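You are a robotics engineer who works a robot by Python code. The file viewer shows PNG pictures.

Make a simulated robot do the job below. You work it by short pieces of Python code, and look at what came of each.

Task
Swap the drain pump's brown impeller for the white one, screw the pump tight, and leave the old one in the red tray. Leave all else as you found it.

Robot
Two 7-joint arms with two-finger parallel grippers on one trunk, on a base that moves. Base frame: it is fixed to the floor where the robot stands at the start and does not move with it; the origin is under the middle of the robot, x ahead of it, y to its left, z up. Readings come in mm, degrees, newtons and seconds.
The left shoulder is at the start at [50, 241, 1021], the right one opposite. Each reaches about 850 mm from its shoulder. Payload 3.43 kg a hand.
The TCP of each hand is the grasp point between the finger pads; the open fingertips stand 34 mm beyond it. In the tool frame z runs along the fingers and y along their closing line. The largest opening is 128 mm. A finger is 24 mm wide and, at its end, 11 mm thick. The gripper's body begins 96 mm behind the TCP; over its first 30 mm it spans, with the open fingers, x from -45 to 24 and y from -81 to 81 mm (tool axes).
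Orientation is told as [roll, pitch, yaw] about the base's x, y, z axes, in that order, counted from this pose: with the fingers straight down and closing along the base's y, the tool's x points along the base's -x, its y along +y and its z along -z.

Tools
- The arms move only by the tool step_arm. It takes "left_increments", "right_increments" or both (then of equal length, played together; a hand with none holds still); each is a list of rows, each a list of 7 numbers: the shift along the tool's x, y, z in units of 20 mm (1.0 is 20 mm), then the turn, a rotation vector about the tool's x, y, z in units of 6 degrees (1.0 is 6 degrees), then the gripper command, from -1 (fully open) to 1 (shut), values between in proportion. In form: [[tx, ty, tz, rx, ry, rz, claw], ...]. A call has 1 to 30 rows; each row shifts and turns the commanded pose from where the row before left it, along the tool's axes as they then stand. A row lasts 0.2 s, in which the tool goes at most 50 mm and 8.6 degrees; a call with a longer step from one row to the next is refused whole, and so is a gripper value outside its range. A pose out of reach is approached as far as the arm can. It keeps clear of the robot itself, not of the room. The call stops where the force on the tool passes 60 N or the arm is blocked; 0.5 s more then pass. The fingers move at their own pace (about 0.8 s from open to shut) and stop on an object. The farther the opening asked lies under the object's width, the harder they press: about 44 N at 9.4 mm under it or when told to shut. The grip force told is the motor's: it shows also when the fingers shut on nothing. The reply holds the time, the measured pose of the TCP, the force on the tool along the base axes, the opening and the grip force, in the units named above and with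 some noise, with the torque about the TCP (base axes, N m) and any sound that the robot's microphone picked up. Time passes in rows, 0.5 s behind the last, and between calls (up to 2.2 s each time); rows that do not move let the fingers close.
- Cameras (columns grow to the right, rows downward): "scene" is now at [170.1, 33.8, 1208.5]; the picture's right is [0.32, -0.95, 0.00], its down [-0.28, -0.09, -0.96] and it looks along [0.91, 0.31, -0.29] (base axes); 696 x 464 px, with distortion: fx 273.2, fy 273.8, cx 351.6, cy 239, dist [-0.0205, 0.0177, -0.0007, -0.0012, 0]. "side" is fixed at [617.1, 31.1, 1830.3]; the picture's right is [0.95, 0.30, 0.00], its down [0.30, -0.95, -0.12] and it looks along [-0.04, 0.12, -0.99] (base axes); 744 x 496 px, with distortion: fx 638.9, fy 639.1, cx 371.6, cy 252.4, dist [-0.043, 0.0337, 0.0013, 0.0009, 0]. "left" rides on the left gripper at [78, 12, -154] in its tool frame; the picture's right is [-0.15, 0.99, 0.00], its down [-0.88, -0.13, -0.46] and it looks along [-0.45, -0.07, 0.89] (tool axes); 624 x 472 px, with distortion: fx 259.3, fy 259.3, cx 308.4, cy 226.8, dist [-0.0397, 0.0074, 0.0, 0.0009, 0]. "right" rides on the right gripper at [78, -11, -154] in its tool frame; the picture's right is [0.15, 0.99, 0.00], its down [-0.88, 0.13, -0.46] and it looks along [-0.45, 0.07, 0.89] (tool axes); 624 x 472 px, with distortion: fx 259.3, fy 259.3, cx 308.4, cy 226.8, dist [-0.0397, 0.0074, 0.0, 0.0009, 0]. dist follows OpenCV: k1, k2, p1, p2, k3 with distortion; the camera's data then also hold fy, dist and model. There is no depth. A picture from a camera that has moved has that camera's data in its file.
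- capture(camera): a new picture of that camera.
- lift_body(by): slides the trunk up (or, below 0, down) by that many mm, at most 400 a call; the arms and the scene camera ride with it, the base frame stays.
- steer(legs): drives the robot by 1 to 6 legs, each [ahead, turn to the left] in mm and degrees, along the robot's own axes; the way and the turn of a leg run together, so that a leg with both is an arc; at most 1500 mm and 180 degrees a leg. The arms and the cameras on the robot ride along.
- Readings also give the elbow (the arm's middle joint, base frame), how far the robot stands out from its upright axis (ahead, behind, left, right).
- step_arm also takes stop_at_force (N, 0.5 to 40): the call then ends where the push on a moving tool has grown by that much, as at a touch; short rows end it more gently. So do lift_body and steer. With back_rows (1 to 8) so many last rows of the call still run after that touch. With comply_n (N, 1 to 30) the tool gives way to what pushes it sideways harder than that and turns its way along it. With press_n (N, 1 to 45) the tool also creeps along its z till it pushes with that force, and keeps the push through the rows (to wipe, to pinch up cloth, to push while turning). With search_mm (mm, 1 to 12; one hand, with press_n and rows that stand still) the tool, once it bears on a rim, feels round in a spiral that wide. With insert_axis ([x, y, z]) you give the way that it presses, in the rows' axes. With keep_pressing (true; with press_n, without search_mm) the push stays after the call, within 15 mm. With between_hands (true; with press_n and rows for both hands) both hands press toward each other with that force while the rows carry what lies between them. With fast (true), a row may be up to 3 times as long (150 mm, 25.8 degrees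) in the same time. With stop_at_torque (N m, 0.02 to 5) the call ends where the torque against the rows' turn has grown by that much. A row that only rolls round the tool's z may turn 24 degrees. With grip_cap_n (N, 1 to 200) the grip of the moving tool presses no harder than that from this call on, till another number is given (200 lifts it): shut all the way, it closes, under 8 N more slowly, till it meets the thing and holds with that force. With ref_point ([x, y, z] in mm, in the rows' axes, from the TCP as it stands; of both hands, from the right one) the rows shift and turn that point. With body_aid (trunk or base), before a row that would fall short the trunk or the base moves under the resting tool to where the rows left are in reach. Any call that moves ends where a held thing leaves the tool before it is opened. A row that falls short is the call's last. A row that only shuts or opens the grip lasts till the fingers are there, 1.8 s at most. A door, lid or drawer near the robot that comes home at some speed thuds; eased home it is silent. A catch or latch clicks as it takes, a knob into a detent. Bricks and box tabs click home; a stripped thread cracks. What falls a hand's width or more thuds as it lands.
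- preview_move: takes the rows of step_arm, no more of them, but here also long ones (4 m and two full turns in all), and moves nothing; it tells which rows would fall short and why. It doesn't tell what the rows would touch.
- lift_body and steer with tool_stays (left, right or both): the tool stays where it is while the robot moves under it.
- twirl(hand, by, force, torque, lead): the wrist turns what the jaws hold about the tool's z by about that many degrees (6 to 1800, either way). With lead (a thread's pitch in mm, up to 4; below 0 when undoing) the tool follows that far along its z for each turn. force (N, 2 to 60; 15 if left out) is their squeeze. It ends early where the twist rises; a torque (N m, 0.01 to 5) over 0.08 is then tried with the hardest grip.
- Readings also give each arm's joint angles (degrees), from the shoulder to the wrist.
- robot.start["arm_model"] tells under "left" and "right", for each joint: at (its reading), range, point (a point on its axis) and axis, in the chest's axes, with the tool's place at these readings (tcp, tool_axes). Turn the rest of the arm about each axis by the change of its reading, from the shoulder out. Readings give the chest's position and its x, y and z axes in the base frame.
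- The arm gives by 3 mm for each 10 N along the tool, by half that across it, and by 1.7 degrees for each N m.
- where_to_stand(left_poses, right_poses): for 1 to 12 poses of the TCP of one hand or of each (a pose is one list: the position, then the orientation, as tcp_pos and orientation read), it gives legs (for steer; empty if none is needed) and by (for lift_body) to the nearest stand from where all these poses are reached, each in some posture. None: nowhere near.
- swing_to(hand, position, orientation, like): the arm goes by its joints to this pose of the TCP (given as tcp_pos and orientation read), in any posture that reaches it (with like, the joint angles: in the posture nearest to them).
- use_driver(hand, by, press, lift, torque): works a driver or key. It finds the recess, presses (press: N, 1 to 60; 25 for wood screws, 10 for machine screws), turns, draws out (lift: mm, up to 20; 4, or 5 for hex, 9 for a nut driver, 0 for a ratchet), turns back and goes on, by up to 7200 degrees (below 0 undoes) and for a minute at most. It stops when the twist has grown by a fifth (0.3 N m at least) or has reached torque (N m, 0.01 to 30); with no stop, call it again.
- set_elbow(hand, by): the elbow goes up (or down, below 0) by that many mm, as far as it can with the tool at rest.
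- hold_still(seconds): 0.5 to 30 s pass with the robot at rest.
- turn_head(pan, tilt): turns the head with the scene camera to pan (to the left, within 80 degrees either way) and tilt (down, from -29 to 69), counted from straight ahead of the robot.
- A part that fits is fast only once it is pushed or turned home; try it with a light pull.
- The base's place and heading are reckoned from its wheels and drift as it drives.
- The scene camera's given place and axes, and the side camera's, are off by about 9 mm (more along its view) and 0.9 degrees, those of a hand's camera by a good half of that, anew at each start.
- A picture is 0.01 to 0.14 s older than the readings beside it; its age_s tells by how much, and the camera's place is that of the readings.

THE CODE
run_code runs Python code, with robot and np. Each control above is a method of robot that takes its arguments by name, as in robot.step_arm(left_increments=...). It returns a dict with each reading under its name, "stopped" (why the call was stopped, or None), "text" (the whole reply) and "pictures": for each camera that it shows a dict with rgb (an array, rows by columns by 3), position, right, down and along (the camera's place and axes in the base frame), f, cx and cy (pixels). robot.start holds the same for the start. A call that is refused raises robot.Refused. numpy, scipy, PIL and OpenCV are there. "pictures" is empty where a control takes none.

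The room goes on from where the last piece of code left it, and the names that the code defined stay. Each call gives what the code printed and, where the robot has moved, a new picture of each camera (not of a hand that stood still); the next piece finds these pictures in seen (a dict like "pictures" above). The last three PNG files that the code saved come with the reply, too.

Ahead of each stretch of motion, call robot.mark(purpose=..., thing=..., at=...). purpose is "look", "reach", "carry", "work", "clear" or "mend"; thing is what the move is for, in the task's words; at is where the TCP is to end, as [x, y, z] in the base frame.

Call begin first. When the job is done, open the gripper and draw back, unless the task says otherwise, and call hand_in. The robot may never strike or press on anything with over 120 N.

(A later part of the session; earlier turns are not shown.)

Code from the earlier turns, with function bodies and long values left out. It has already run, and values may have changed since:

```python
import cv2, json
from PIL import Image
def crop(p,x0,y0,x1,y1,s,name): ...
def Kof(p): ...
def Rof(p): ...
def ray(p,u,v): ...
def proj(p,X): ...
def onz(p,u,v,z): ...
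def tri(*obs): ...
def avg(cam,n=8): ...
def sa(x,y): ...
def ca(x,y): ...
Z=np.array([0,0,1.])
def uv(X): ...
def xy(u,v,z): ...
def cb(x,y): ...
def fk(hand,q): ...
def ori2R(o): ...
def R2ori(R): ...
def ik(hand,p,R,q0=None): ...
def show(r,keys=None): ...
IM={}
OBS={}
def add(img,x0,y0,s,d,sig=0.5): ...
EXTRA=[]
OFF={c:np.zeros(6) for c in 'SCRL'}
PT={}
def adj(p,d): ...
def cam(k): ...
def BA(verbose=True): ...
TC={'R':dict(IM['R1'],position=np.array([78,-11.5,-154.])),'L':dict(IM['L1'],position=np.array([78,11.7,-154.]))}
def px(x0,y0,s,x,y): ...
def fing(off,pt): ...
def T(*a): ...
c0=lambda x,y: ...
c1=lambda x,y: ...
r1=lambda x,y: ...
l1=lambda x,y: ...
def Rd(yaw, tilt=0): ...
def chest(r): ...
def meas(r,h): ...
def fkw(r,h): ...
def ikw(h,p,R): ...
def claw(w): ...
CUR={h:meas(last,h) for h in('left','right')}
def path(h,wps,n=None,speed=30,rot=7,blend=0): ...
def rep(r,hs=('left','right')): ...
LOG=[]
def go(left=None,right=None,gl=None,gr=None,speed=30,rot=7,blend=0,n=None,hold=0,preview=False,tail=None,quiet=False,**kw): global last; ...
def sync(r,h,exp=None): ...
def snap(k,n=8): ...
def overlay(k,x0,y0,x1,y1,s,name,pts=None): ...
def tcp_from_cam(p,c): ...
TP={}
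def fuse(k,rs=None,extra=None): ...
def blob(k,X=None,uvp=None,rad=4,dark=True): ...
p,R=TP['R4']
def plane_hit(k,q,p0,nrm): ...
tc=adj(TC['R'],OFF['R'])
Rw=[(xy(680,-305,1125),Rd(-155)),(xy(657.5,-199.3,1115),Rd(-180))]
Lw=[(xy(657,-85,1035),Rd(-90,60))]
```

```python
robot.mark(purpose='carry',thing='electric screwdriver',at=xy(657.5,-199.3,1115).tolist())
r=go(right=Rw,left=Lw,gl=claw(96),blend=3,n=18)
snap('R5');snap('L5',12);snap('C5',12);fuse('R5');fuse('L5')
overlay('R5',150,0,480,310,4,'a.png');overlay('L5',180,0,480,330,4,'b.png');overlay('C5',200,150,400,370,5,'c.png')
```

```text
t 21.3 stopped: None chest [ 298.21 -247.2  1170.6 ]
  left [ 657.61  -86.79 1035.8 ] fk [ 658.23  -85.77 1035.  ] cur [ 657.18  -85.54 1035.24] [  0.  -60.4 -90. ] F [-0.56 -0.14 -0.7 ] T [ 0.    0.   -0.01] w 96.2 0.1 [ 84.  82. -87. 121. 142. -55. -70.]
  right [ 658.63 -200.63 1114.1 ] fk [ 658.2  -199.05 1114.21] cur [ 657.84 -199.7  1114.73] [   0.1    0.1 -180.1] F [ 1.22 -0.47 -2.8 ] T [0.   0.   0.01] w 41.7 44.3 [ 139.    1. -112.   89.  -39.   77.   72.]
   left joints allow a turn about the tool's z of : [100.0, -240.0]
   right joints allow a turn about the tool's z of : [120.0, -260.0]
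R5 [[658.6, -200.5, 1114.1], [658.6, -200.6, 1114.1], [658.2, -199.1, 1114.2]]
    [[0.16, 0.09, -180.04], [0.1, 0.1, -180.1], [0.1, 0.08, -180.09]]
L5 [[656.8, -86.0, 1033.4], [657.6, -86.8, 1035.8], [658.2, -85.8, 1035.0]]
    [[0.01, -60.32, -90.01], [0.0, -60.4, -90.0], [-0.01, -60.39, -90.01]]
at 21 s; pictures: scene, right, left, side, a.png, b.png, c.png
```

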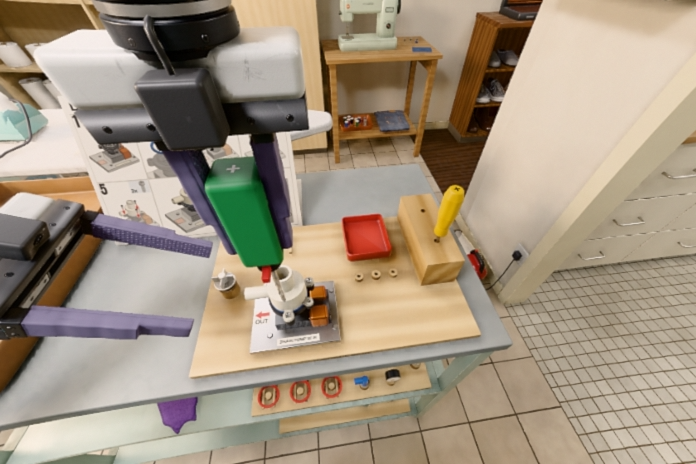

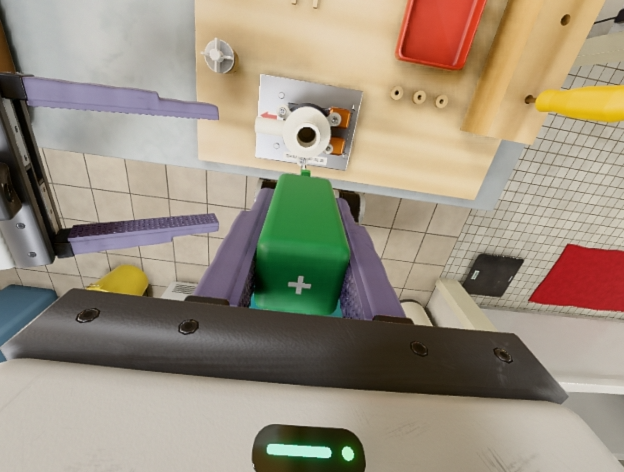

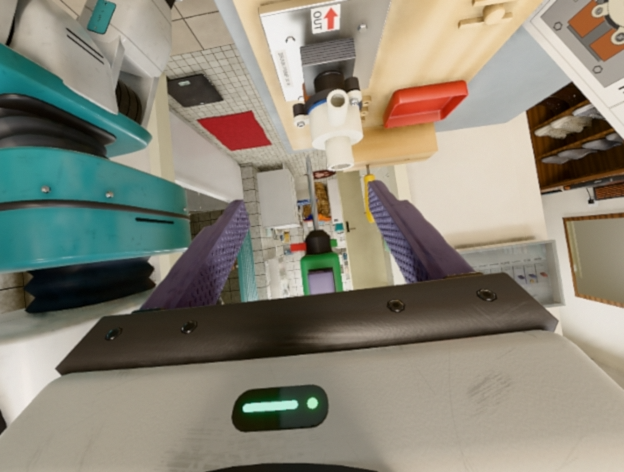

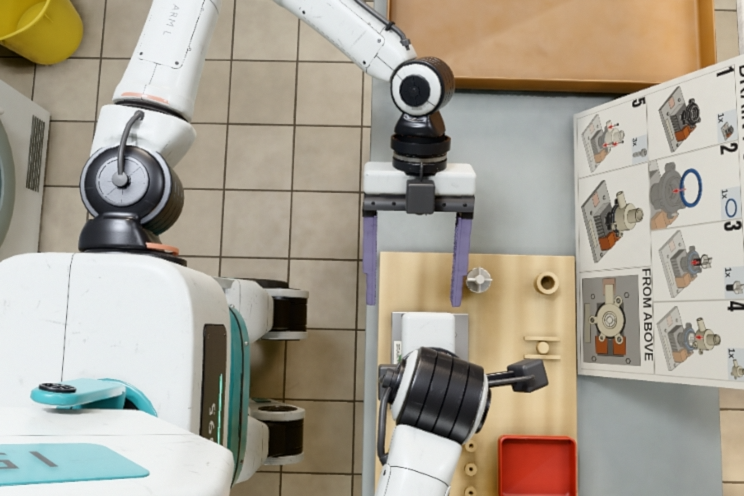

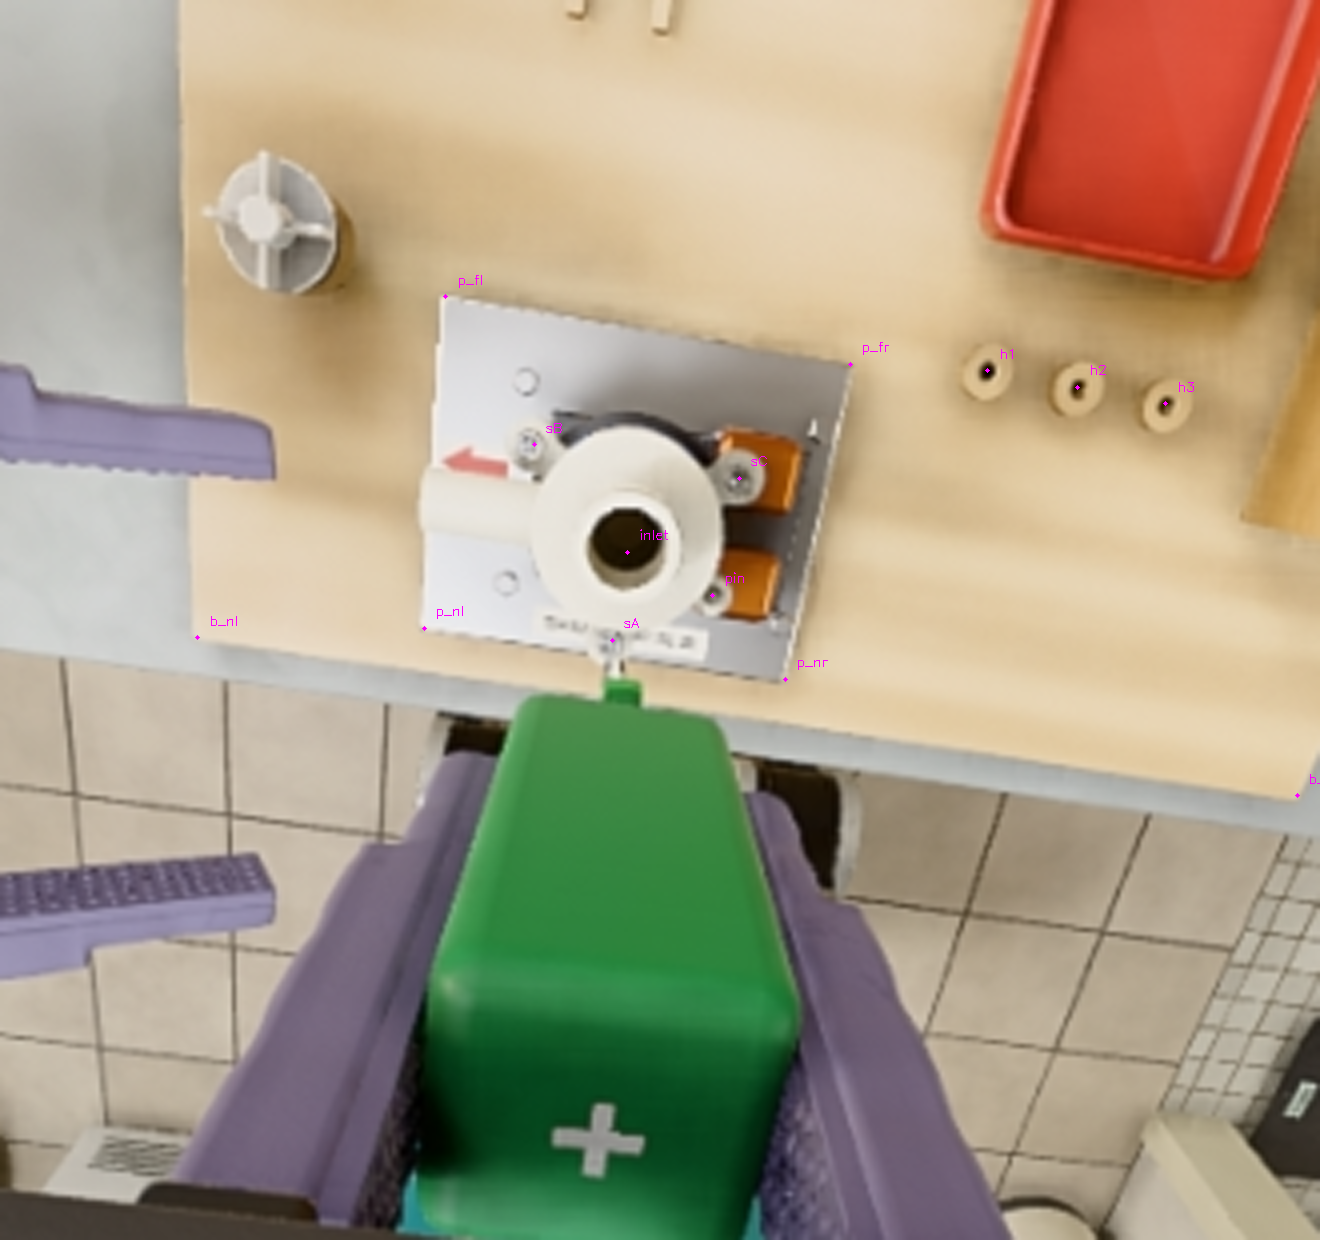

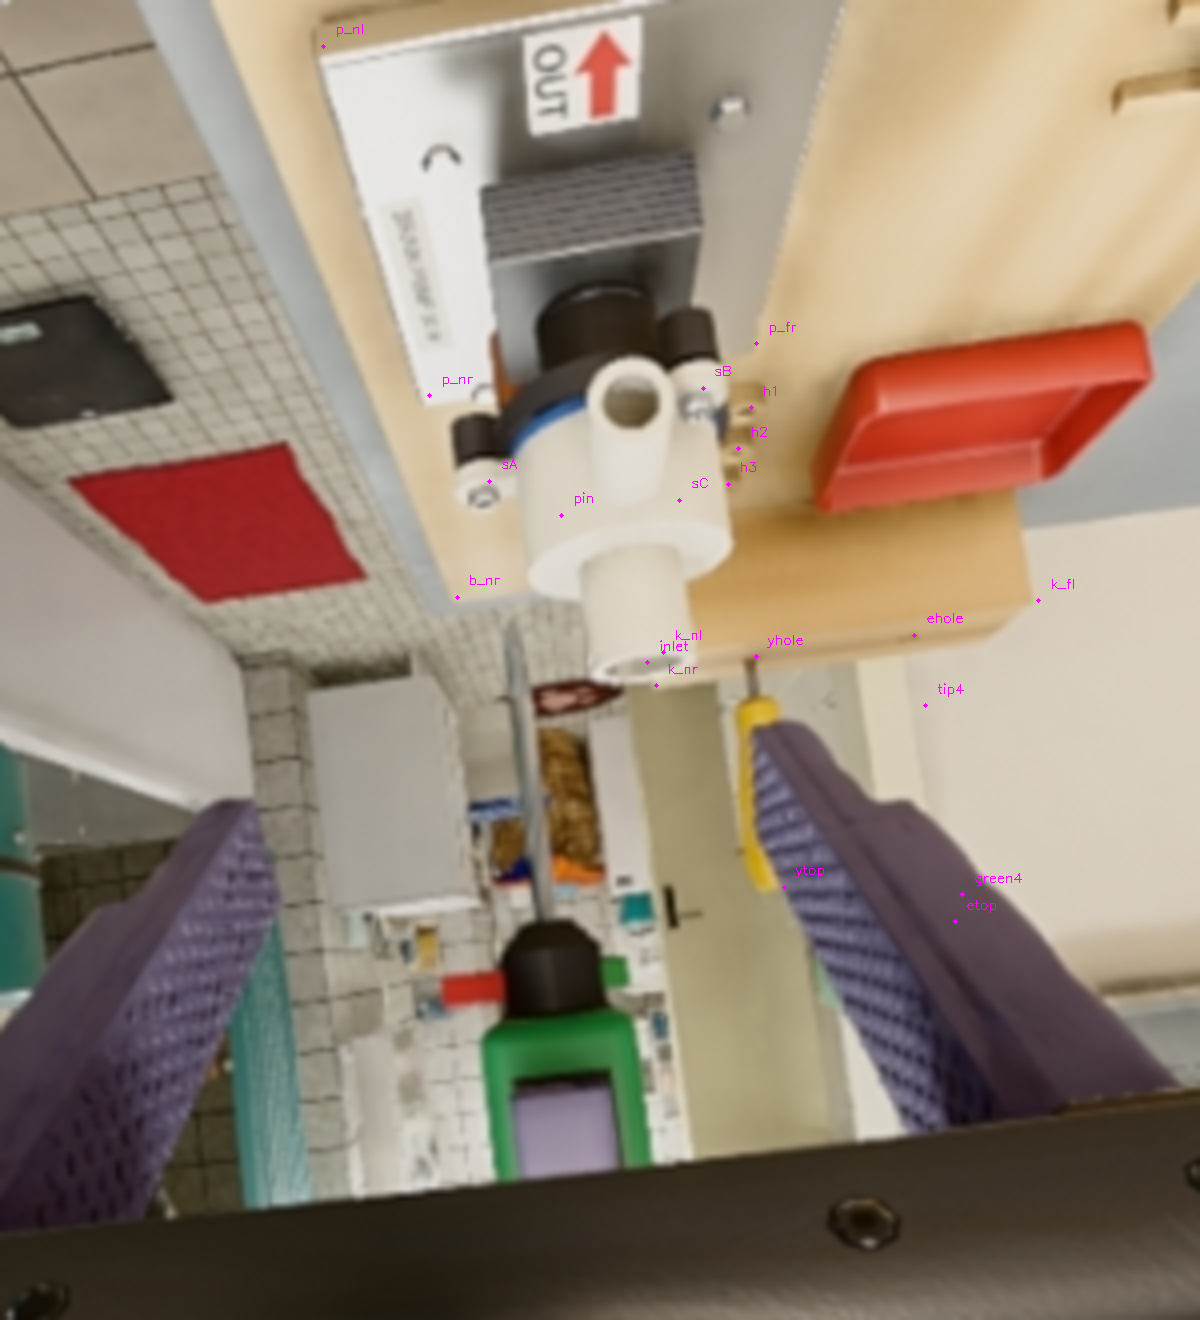

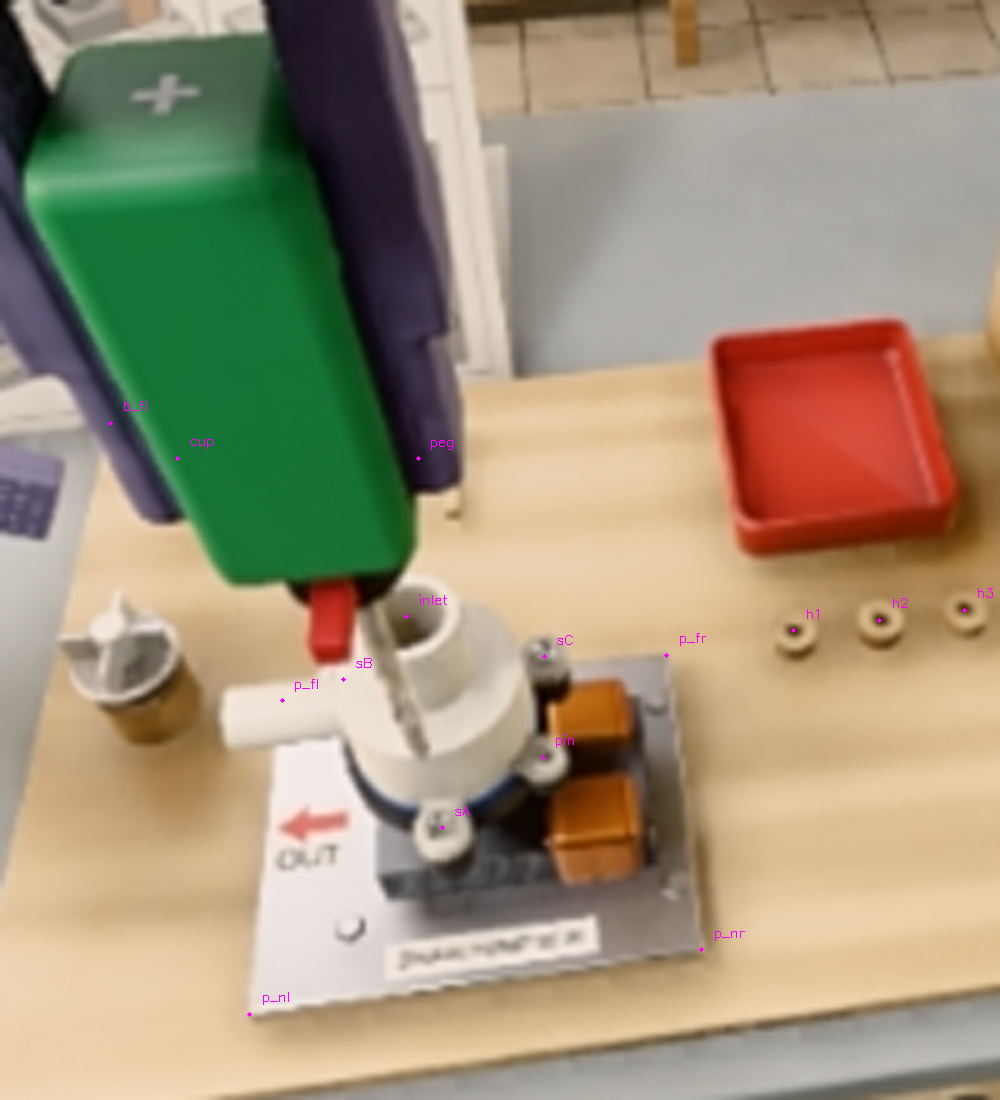

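```python
crop(IM['R5'],250,90,360,180,12,'a.png');crop(IM['L5'],280,65,380,185,11,'b.png');crop(IM['C5'],240,255,340,335,12,'c.png')
```

```text
at 21 s; pictures: a.png, b.png, c.png
```

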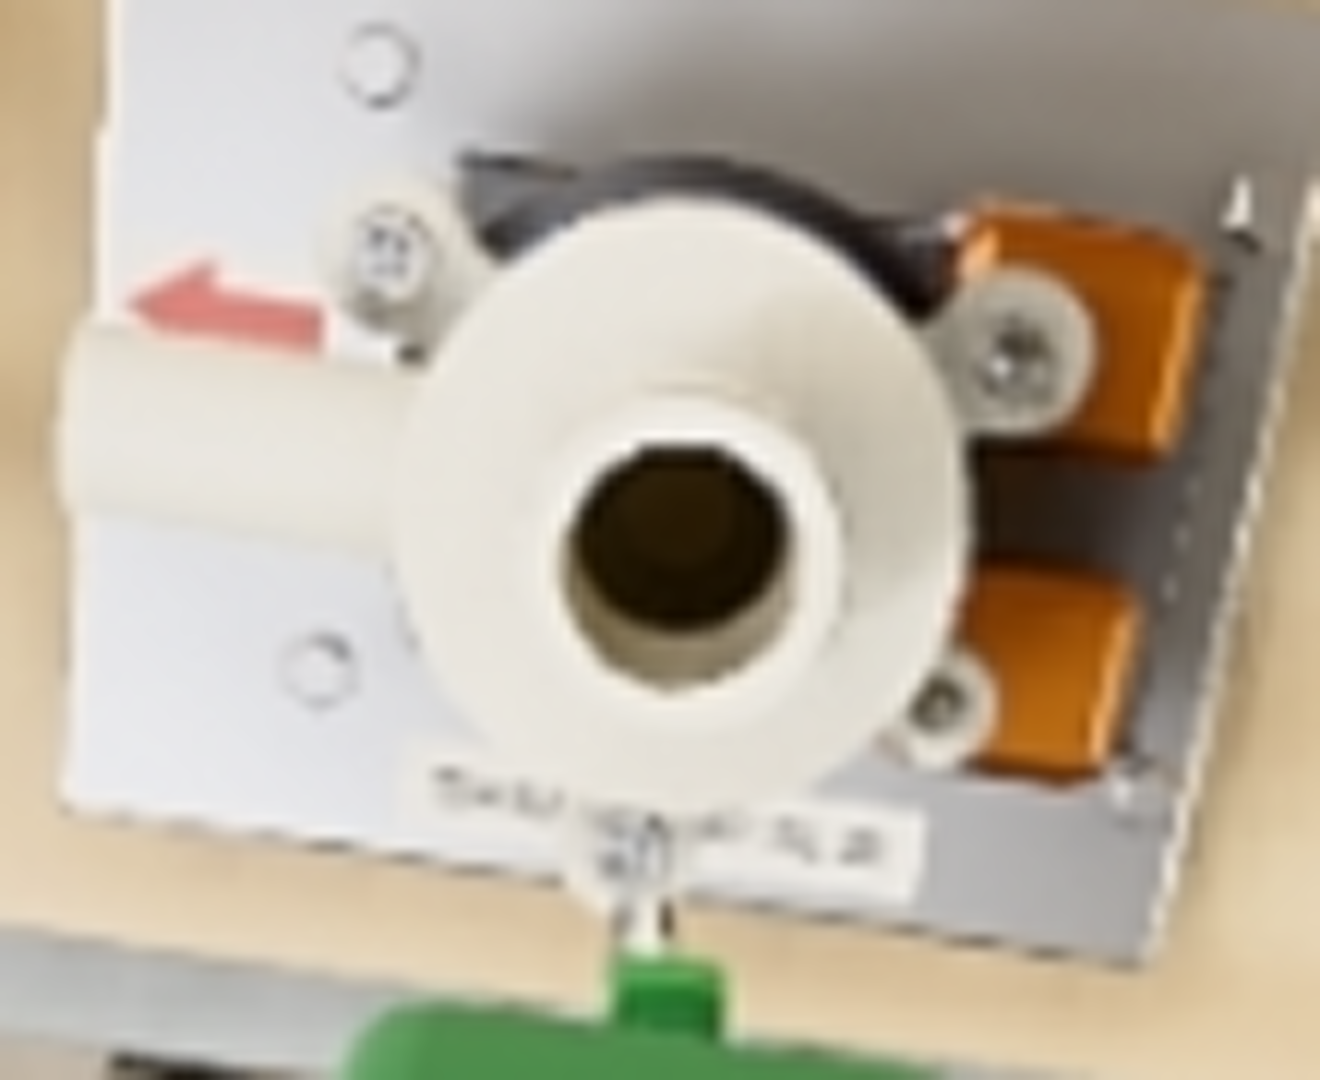

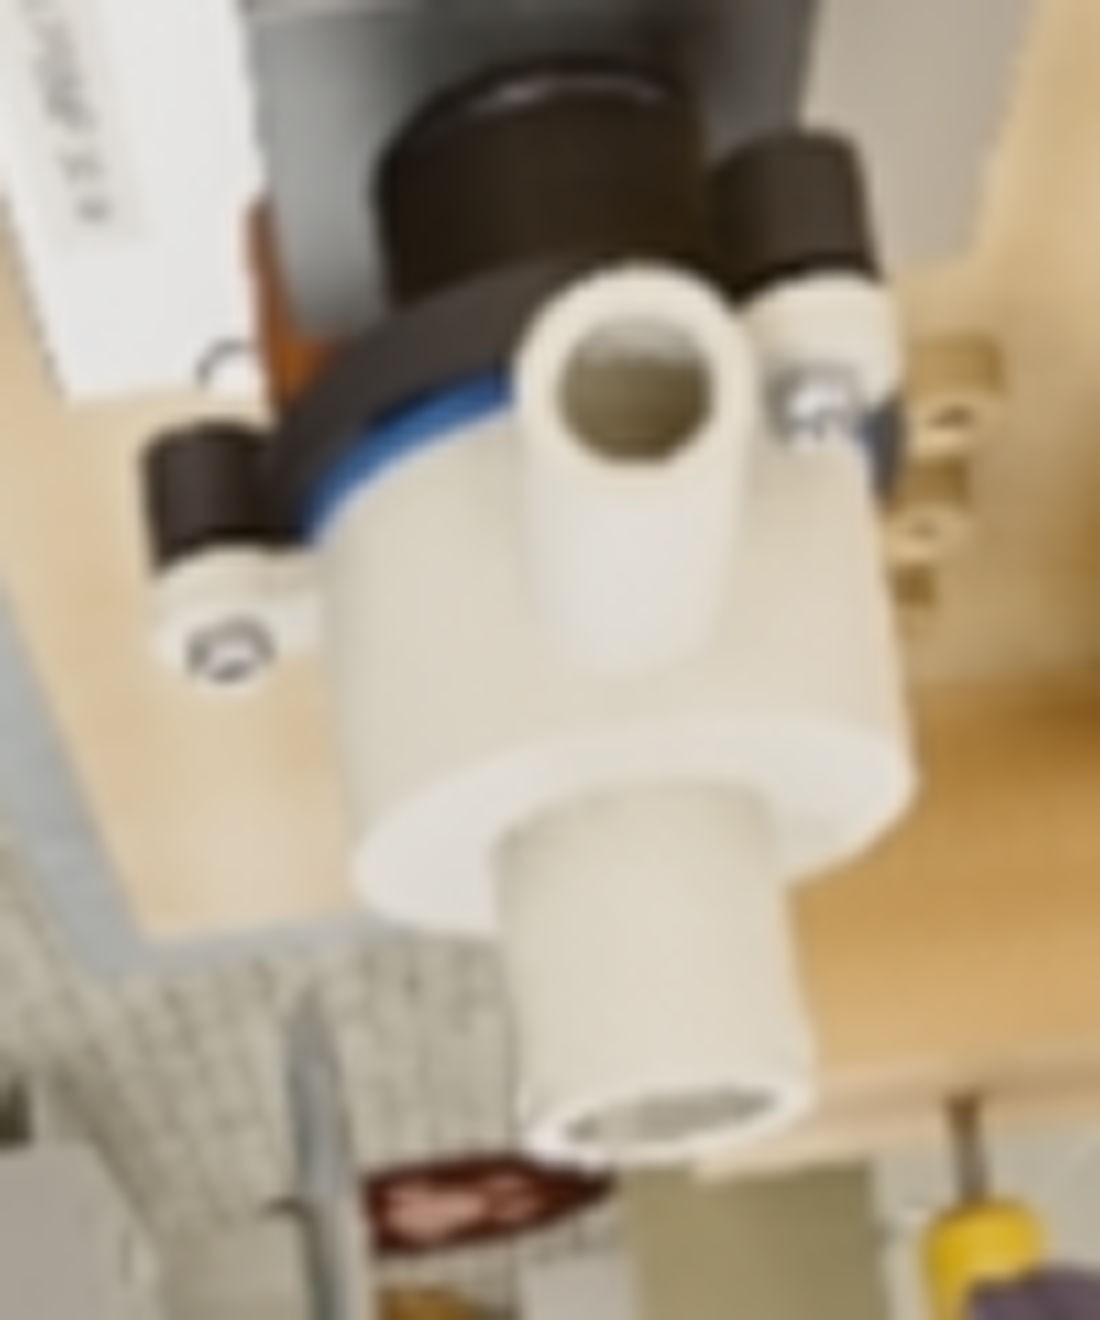

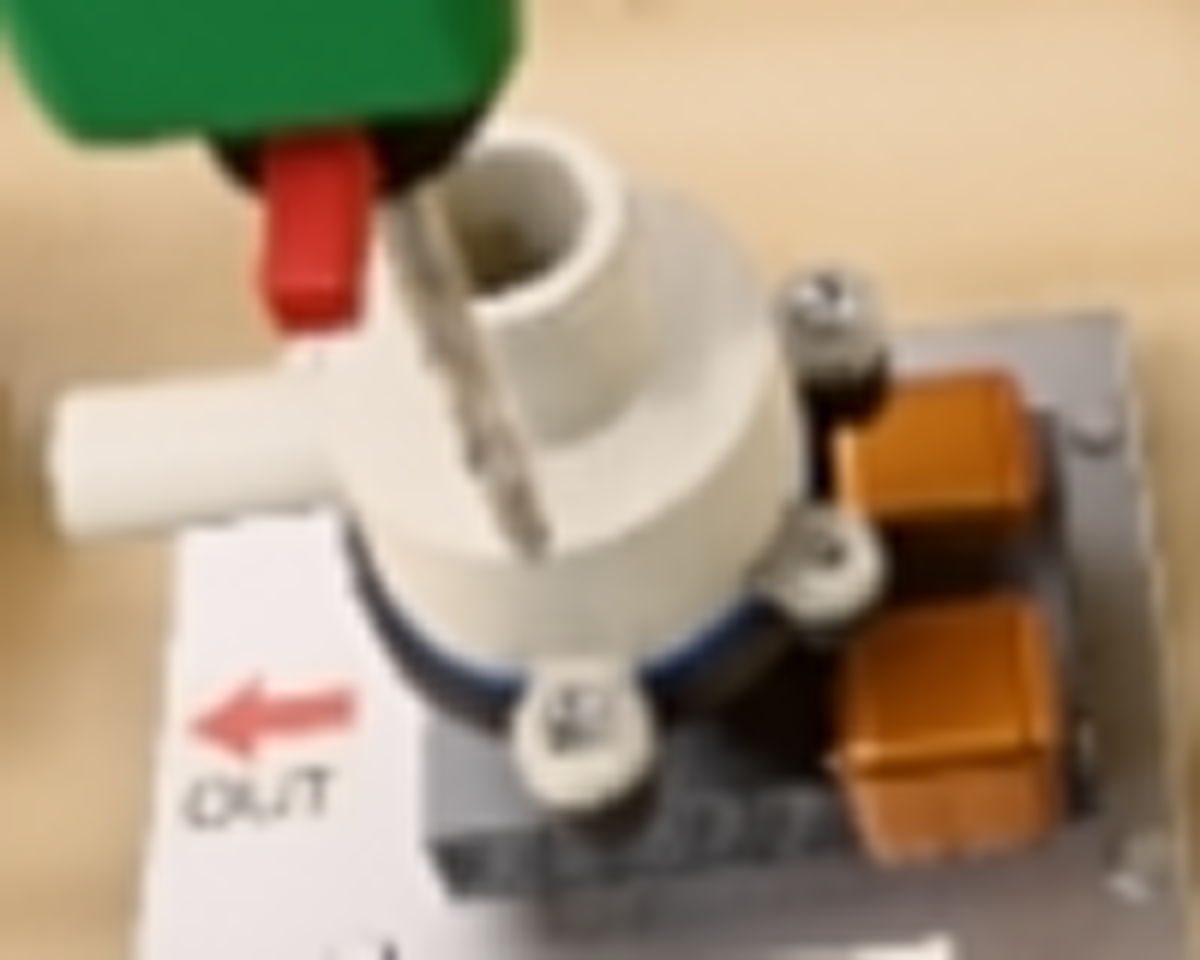

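```python
add('R5',250,90,12,dict(sB=(386,259),sC=(1018,358),inlet=(678,564),pin=(938,706)),0.35)
add('R5',150,0,4,dict(p_fl=(443,296),p_fr=(852,364),p_nr=(783,682),p_nl=(421,628),b_nl=(193,638),b_nr=(1298,800),imp=(260,216)),0.5)
for n in ['h1','h2','h3','ehole']:
    c=blob('R5',PT[n],rad=5 if n[0]=='h' else 8); OBS[('R5',n)]=(*c,0.35)
add('L5',280,65,11,dict(sA=(232,657),sB=(820,420),inlet=(668,1116),h1=(955,415),h2=(922,529),p_nr=(68,405),b_nr=(148,943),tip5=(311,988),yhole=(961,1100)),0.45)
add('L5',180,0,4,dict(p_nl=(319,58),k_fl=(1034,601),nose5=(545,921)),0.5)
add('C1',240,255,12,dict(sA=(579,717),sC=(826,300),tip5=(540,560)),0.4)
add('C1',200,150,5,dict(top5=(166,94),imp=(112,623)),0.4)
add('R5',150,0,4,dict(top5=(598,1140)),0.3)
def drv(off,pt):
    p,R=TP['R5']; a=R.T@(pt['tip5']-p); t=R.T@(pt['top5']-p)
    c=(pt['sA']+pt['sB']+pt['sC'])/3; rr=np.array([np.linalg.norm(pt[n]-c) for n in('sA','sB','sC')])
    return np.r_[a[1]/0.7,t[1]/0.6,(c-pt['inlet'])[:2]/0.4,(rr-rr.mean())/0.2]
EXTRA.append(drv)
BA()
p,R=TP['R5']
for n in ['tip5','top5']: print(n,R.T@(PT[n]-p))
for n,q in [('red end',(442,991)),('green end',(628,969)),('tip',(512,619)),('nose',(545,921))]:
    print(n,R.T@(plane_hit('L5',px(180,0,4,*q),p,R[:,1])-p))
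```

```text
C0 rms 0.30 []
C1 rms 0.20 []
L1 rms 0.30 []
L5 rms 0.31 []
R1 rms 0.39 [('sA', array([1.2, 0.1])), ('sC', array([0.8, 1. ]))]
R2 rms 0.21 []
R3 rms 0.14 []
R4 rms 0.21 []
R5 rms 0.23 []
S0 rms 0.24 []
S [ 2.    1.41 -2.02 -0.09 -0.02  0.2 ] [4.54 4.43 5.85 0.42 0.42 0.42]
C [ 3.6   0.97 10.31 -0.69 -0.07  0.15] [0.99 1.42 0.91 0.17 0.13 0.11]
R [ 3.44 -0.85  5.63  0.1   0.49  0.15] [0.41 0.45 0.8  0.09 0.08 0.08]
L [ 1.88  1.86 -1.28 -0.13 -0.14 -0.11] [0.51 0.56 0.91 0.12 0.1  0.09]
b_nl [618.01 -28.74 830.22] [0.7  0.69 1.1 ]
b_fl [925.47 -32.74 830.22] [1.05 0.99 1.12]
imp [766.38 -76.91 888.64] [0.71 0.81 1.77]
cup [874.52 -77.32 855.58] [1.14 0.91 2.06]
h1 [ 758.1  -324.65  839.22] [0.4  0.42 0.91]
h2 [ 757.55 -359.53  839.26] [0.39 0.4  0.91]
h3 [ 757.08 -394.39  839.26] [0.4  0.42 0.93]
peg [ 869.02 -176.65  843.59] [1.05 0.76 2.1 ]
p_nl [ 636.71 -124.56  843.21] [0.54 0.53 0.86]
p_nr [ 635.03 -272.51  843.38] [0.5  0.54 0.89]
p_fl [ 754.45 -126.36  843.32] [0.63 0.62 0.92]
p_fr [ 752.59 -273.48  843.34] [0.55 0.55 0.92]
inlet [ 694.7  -199.07  969.37] [0.4  0.38 0.71]
sA [ 656.64 -198.78  915.48] [0.45 0.46 0.73]
sB [ 713.87 -166.57  915.86] [0.43 0.44 0.74]
sC [ 713.15 -232.3   915.59] [0.43 0.41 0.78]
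pin [ 676.41 -230.24  911.91] [0.46 0.45 1.27]
etop [ 858.94 -480.92 1056.34] [0.53 0.57 0.95]
ehole [ 858.67 -478.9   900.72] [0.54 0.55 0.96]
yhole [ 773.28 -477.61  900.74] [0.54 0.61 0.95]
ytop [ 772.25 -480.31 1026.63] [0.4  0.49 0.79]
k_nl [ 721.23 -441.95  900.64] [0.85 0.68 0.98]
k_nr [ 721.1  -511.04  900.57] [0.79 0.74 0.97]
k_fl [ 910.87 -444.15  900.58] [0.58 0.51 0.97]
b_nr [ 612.22 -516.83  830.23] [0.59 0.74 1.07]
tip4 [ 858.83 -477.87  940.01] [1.95 1.21 2.  ]
green4 [ 856.88 -457.78 1042.72] [1.67 1.02 1.4 ]
tip5 [ 659.87 -200.4   950.24] [0.56 0.5  0.76]
top5 [ 658.27 -200.13 1169.89] [0.61 0.4  0.8 ]
tip5 [  1.14  -0.01 163.91]
top5 [ -0.12   0.2  -55.74]
red end [-31.19  -0.    62.28]
green end [20.81 -0.   62.06]
tip [  1.12  -0.   163.82]
nose [-0.24 -0.   78.06]
at 21 s; pictures: none, as the robot has not moved
```

```python
TIP=np.array([1.0,0,163.8])
CUR['right']=(0.5*(CUR['right'][0]+TP['R5'][0]),TP['R5'][1])
robot.mark(purpose='reach',thing="screwdriver's direction bar",at=xy(669,-187,1059.5).tolist())
r=go(left=[(xy(666,-150,1052),Rd(-90,60)),(xy(669,-187,1059.5),Rd(-90,60))],blend=1,speed=25)
robot.mark(purpose='work',thing="screwdriver's direction bar",at=xy(686.5,-187,1059.5).tolist())
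r=go(left=[(xy(686.5,-187,1059.5),Rd(-90,60))],speed=3,stop_at_force=7)
rep(r,['right'])
snap('L6');snap('R6');snap('C6')
crop(IM['L6'],200,60,450,290,4,'a.png');crop(IM['C6'],170,200,350,360,5,'b.png')
```

```text
t 22.8 stopped: None chest [ 298.26 -247.01 1170.7 ]
  left [ 668.77 -187.27 1059.9 ] fk [ 669.1  -187.12 1060.9 ] cur [ 668.93 -187.08 1059.62] [  0.  -59.9 -90.1] F [ 0.12 -0.66  0.  ] T [ 0.    0.01 -0.02] w 96.2 0.2 [ 90.  65. -89. 124. 132. -43. -49.]
   left joints allow a turn about the tool's z of : [130.0, -240.0]
t 24.5 stopped: None chest [ 298.29 -246.91 1170.7 ]
  left [ 686.48 -187.01 1060.5 ] fk [ 686.22 -187.16 1059.73] cur [ 686.49 -187.   1059.8 ] [ -0.1 -59.9 -90. ] F [ 0.07 -0.12  0.5 ] T [-0.02  0.01  0.01] w 96.2 0.3 [ 90.  63. -88. 120. 133. -45. -51.]
   left joints allow a turn about the tool's z of : [130.0, -250.0]
   heard : click
t 24.5 stopped: None chest [ 298.29 -246.91 1170.7 ]
  right [ 658.73 -200.65 1113.9 ] fk [ 658.44 -199.3  1113.76] cur [ 658.16 -199.87 1114.44] [   0.2    0.  -180. ] F [ 1.24 -0.06 -3.  ] T [ 0.   -0.06  0.  ] w 41.7 44.4 [ 139.    1. -112.   89.  -39.   78.   72.]
   left joints allow a turn about the tool's z of : [130.0, -250.0]
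   heard : click
at 25 s; pictures: scene, left, side, a.png, b.png
```

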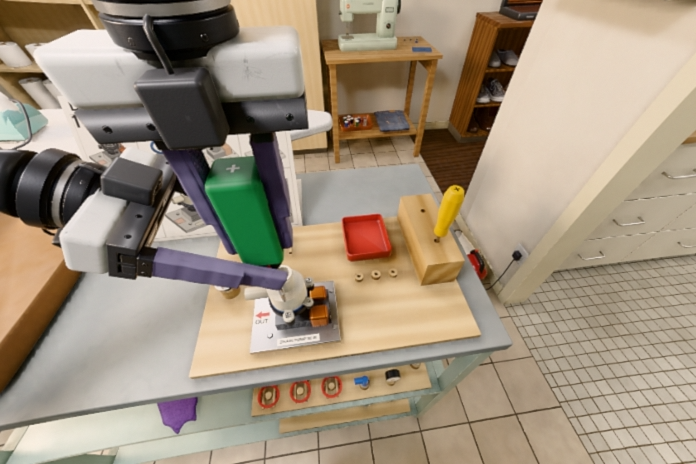

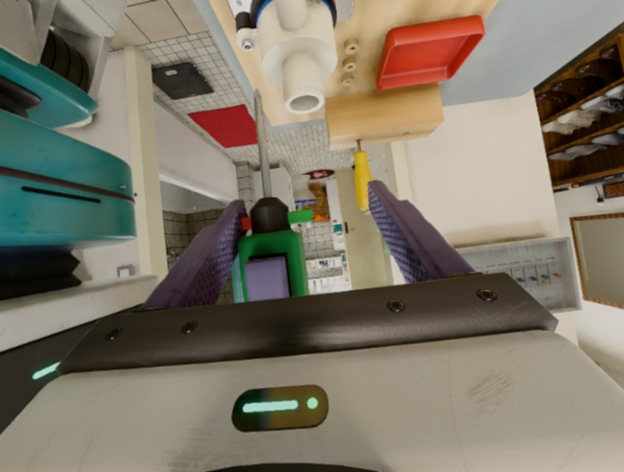

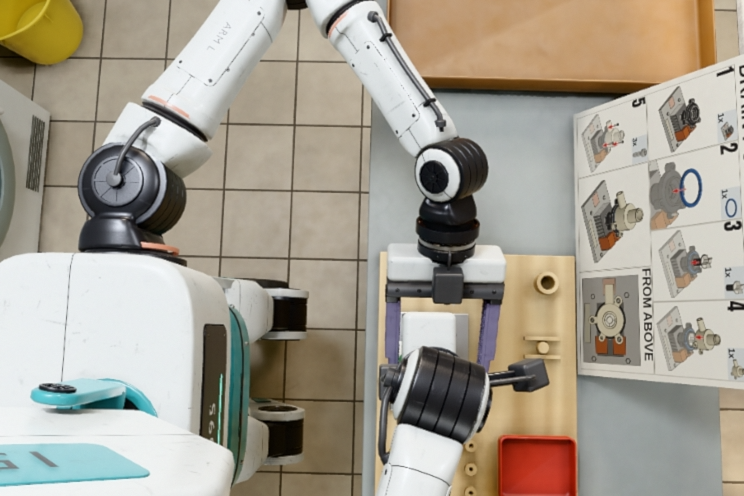

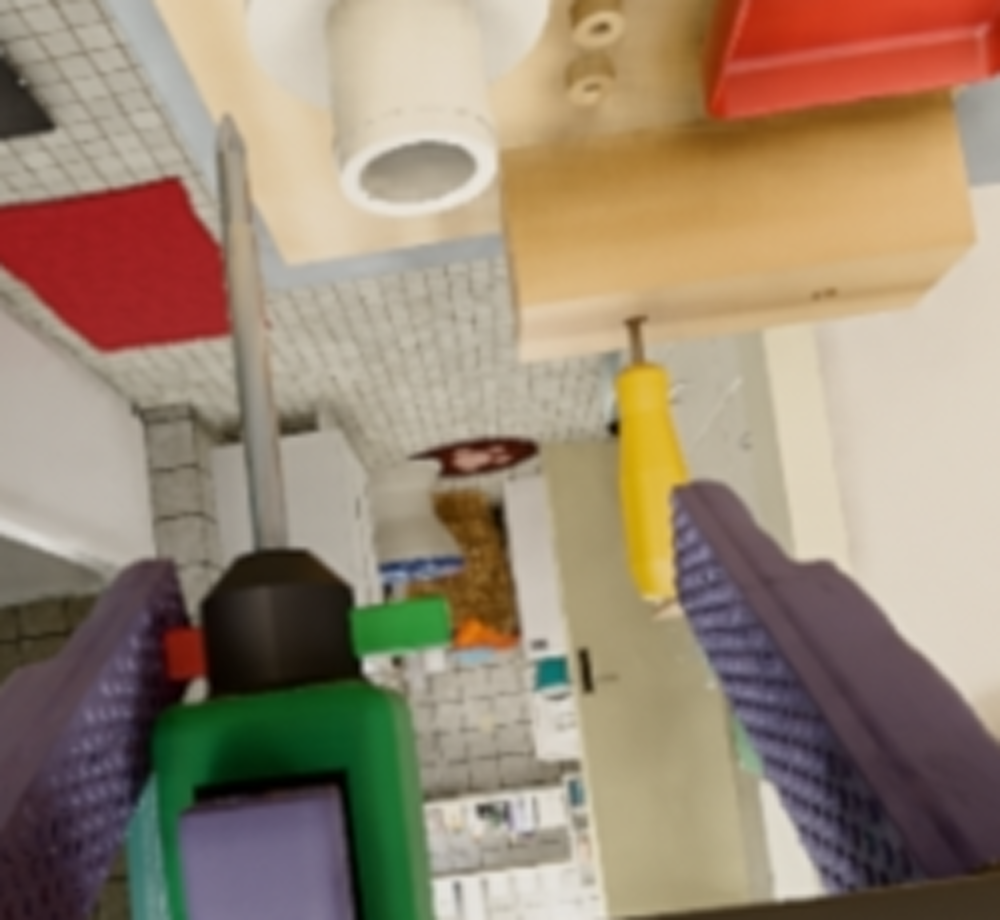

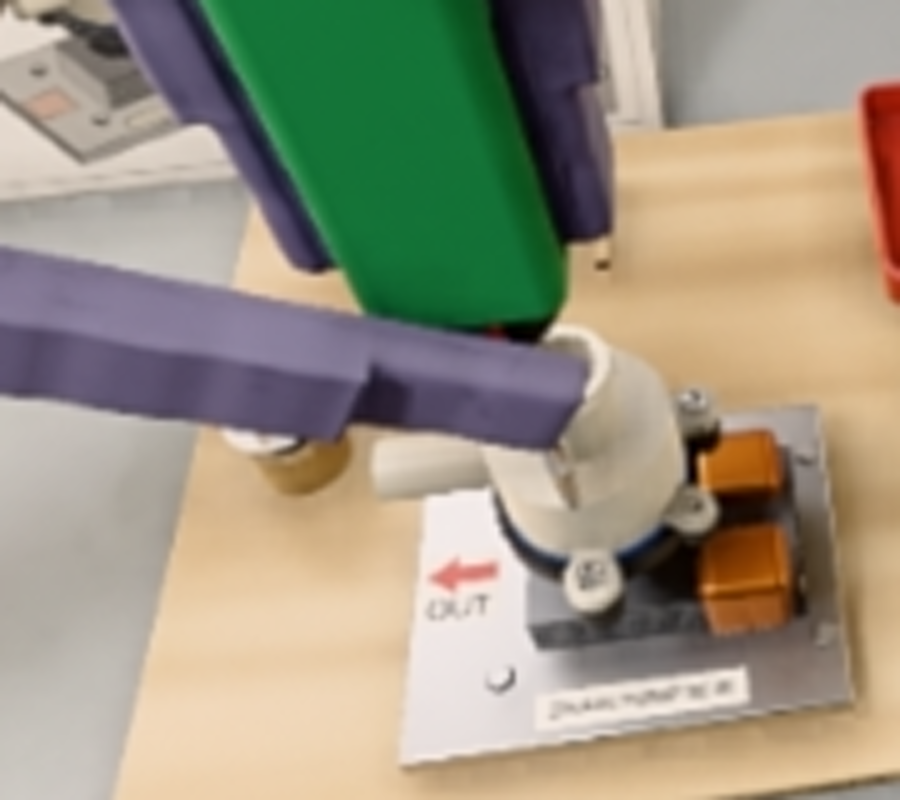

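```python
fuse('L6')
add('L6',200,60,4,dict(tip5=(227,113),inlet=(418,172),h2=(597,27),h3=(590,88),k_fl=(975,240),k_nr=(520,362),yhole=(635,320),ehole=(823,293),b_nr=(284,267),k_nl=(520,306)),0.45)
overlay('L6',220,0,380,125,8,'a.png')
BA()
print(uv(PT['sA']-PT['tip5']))
```

```text
L6 [[685.9, -188.4, 1059.3], [686.5, -187.0, 1060.5], [686.2, -187.2, 1059.7]]
    [[0.03, -59.88, -90.19], [-0.1, -59.9, -90.0], [-0.16, -59.87, -89.96]]
C0 rms 0.30 []
C1 rms 0.20 []
L1 rms 0.31 []
L5 rms 0.32 []
L6 rms 0.24 []
R1 rms 0.39 [('sA', array([1.2, 0.1])), ('sC', array([0.8, 1. ]))]
R2 rms 0.22 []
R3 rms 0.15 []
R4 rms 0.22 []
R5 rms 0.21 []
S0 rms 0.24 [('imp', array([ 1. , -0.1]))]
S [ 2.16  1.48 -2.3  -0.08 -0.03  0.21] [4.57 4.44 5.87 0.42 0.42 0.42]
C [ 3.64  0.53 10.1  -0.73 -0.08  0.16] [0.99 1.4  0.89 0.17 0.13 0.11]
R [ 3.58 -0.85  5.35  0.09  0.46  0.16] [0.4  0.45 0.75 0.09 0.08 0.08]
L [ 1.64  2.2  -1.76 -0.05 -0.1  -0.06] [0.46 0.54 0.79 0.11 0.09 0.09]
b_nl [617.99 -28.58 830.47] [0.69 0.68 1.03]
b_fl [925.45 -32.67 830.48] [1.04 0.97 1.05]
imp [766.45 -76.81 888.74] [0.7  0.8  1.75]
cup [874.59 -77.23 855.64] [1.13 0.9  2.04]
h1 [ 758.03 -324.59  839.34] [0.39 0.41 0.83]
h2 [ 757.42 -359.48  839.37] [0.37 0.4  0.82]
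h3 [ 756.94 -394.35  839.4 ] [0.38 0.42 0.84]
peg [ 869.06 -176.61  843.62] [1.04 0.76 2.07]
p_nl [ 636.67 -124.4   843.23] [0.52 0.52 0.81]
p_nr [ 634.97 -272.44  843.41] [0.49 0.54 0.84]
p_fl [ 754.47 -126.26  843.35] [0.62 0.61 0.87]
p_fr [ 752.56 -273.45  843.37] [0.54 0.55 0.87]
inlet [ 694.79 -199.03  969.48] [0.36 0.38 0.56]
sA [ 656.63 -198.72  915.6 ] [0.44 0.46 0.68]
sB [ 713.9  -166.52  915.98] [0.41 0.44 0.7 ]
sC [ 713.16 -232.27  915.72] [0.42 0.41 0.74]
pin [ 676.39 -230.18  912.1 ] [0.45 0.44 1.24]
etop [ 858.94 -480.96 1056.44] [0.52 0.56 0.89]
ehole [ 858.54 -478.97  900.73] [0.52 0.54 0.85]
yhole [ 773.28 -477.61  900.78] [0.51 0.6  0.84]
ytop [ 772.16 -480.3  1026.81] [0.39 0.48 0.73]
k_nl [ 721.47 -442.04  900.62] [0.67 0.68 0.85]
k_nr [ 721.16 -511.15  900.58] [0.69 0.72 0.86]
k_fl [ 910.89 -444.18  900.58] [0.56 0.5  0.85]
b_nr [ 611.88 -516.78  830.51] [0.56 0.74 0.99]
tip4 [ 858.75 -477.88  940.07] [1.95 1.21 1.97]
green4 [ 856.8  -457.8  1042.87] [1.67 1.02 1.36]
tip5 [ 659.98 -200.43  950.45] [0.44 0.48 0.6 ]
top5 [ 658.41 -200.16 1170.2 ] [0.6  0.4  0.75]
[ -3.34   1.71 -34.85]
at 25 s; pictures: a.png
```

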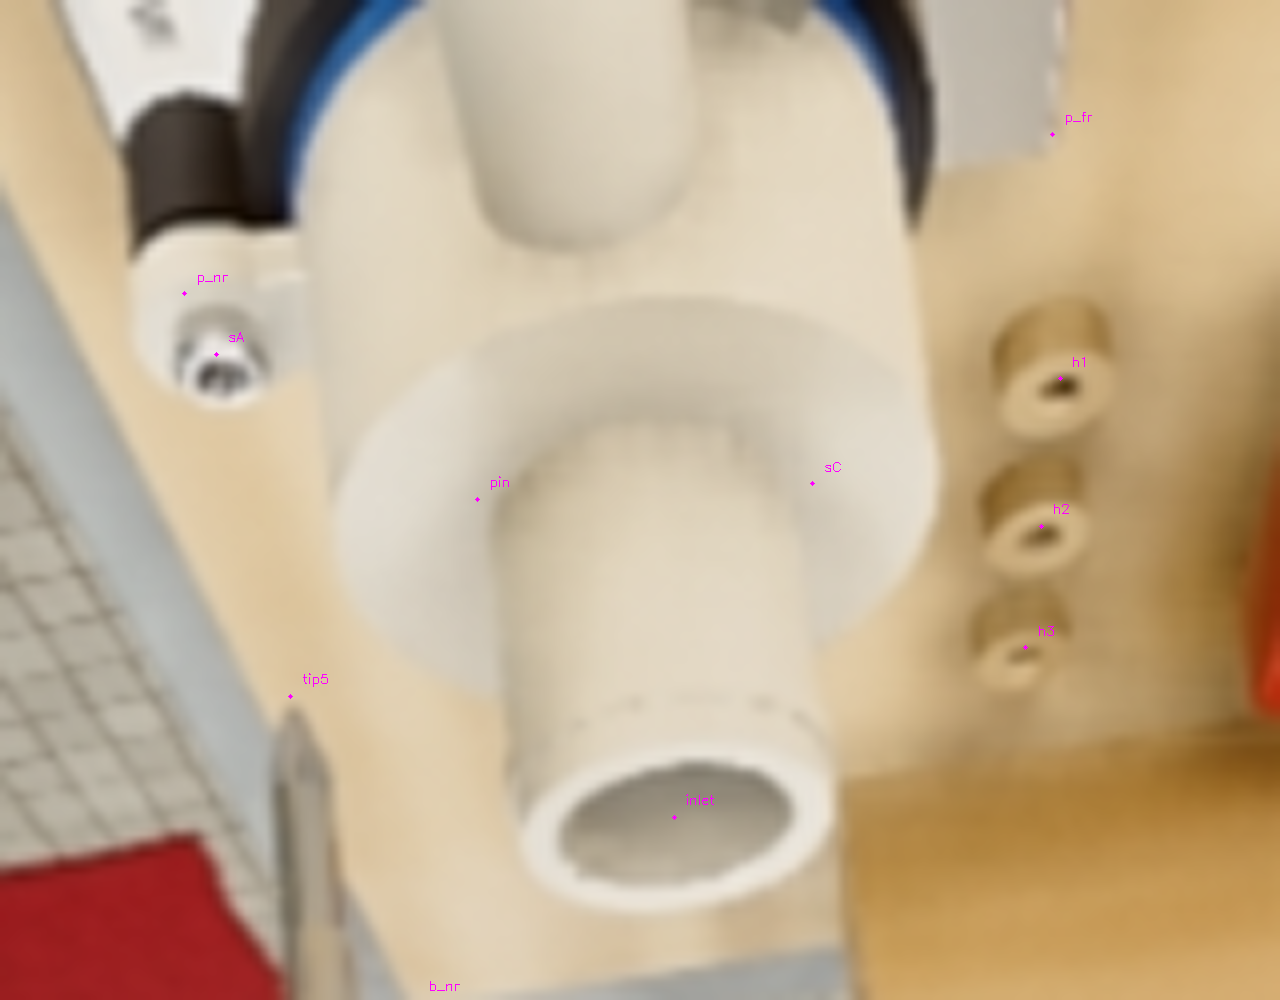

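```python
add('L6',220,0,8,dict(sA=(221,377),h1=(1059,386)),0.35)
BA(False); print([uv(PT[n]) for n in ('sA','sB','sC','tip5')])
p,R=TP['R5']; TIP=R.T@(PT['tip5']-p); print(TIP)
OBSP=xy(672,-80,1025)
robot.mark(purpose='clear',thing="screwdriver's direction bar",at=OBSP.tolist())
r=go(left=[(xy(676,-170,1056),Rd(-90,60)),(OBSP,Rd(-90,60))],blend=1,speed=25)
tg=CUR['right'][0]+PT['sA']+6*Z-PT['tip5']
robot.mark(purpose='reach',thing='near pump screw',at=tg.tolist())
r=go(right=[(tg,None)],speed=15)
def tipview(k,X,names=('a.png',),extra=None):
    ims=[]
    for c in 'LC':
        snap(c+k)
        if c=='L': fuse(c+k)
        q=proj(cam(c+k),X)[0]; x0,y0=int(q[0])-25,max(0,int(q[1])-30)
        im=crop(IM[c+k],x0,y0,x0+50,y0+60,14,names[0]); ims.append(im); print(c+k,'origin',x0,y0,'scale 14; right half from x=700')
    Image.fromarray(np.hstack(ims)).save(names[0])
tipview('7',PT['sA']+8*Z)
```

```text
[array([ 656.59, -198.97,  916.18]), array([ 713.85, -166.49,  916.34]), array([ 713.2 , -232.29,  916.14]), array([ 659.93, -200.36,  950.4 ])]
[  1.2   -0.04 163.75]
t 26.1 stopped: None chest [ 298.2  -246.88 1170.7 ]
  left [ 671.94  -80.73 1024.4 ] fk [ 672.38  -80.02 1024.65] cur [ 671.98  -80.22 1024.82] [  0.1 -60.2 -90. ] F [-0.12 -0.07  0.8 ] T [ 0.   -0.02 -0.04] w 96.2 0.0 [ 80.  80. -84. 118. 142. -56. -72.]
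   left joints allow a turn about the tool's z of : [100.0, -250.0]
t 27.2 stopped: None chest [ 298.2  -246.88 1170.7 ]
  right [ 654.46 -196.77 1084.9 ] fk [ 654.02 -197.98 1084.1 ] cur [ 654.71 -197.97 1085.82] [   0.2    0.  -180. ] F [-0.14  0.56 -3.6 ] T [ 0.   -0.02  0.03] w 41.7 44.1 [ 138.    0. -113.   93.  -41.   73.   74.]
   right joints allow a turn about the tool's z of : [120.0, -260.0]
L7 [[671.7, -81.0, 1024.2], [672.0, -81.3, 1024.4], [672.7, -80.3, 1024.7]]
    [[0.24, -59.9, -90.09], [0.2, -60.0, -90.1], [0.22, -59.93, -90.11]]
L7 origin 266 115 scale 14; right half from x=700
C7 origin 261 281 scale 14; right half from x=700
at 27 s; pictures: scene, right, left, side, a.png
```

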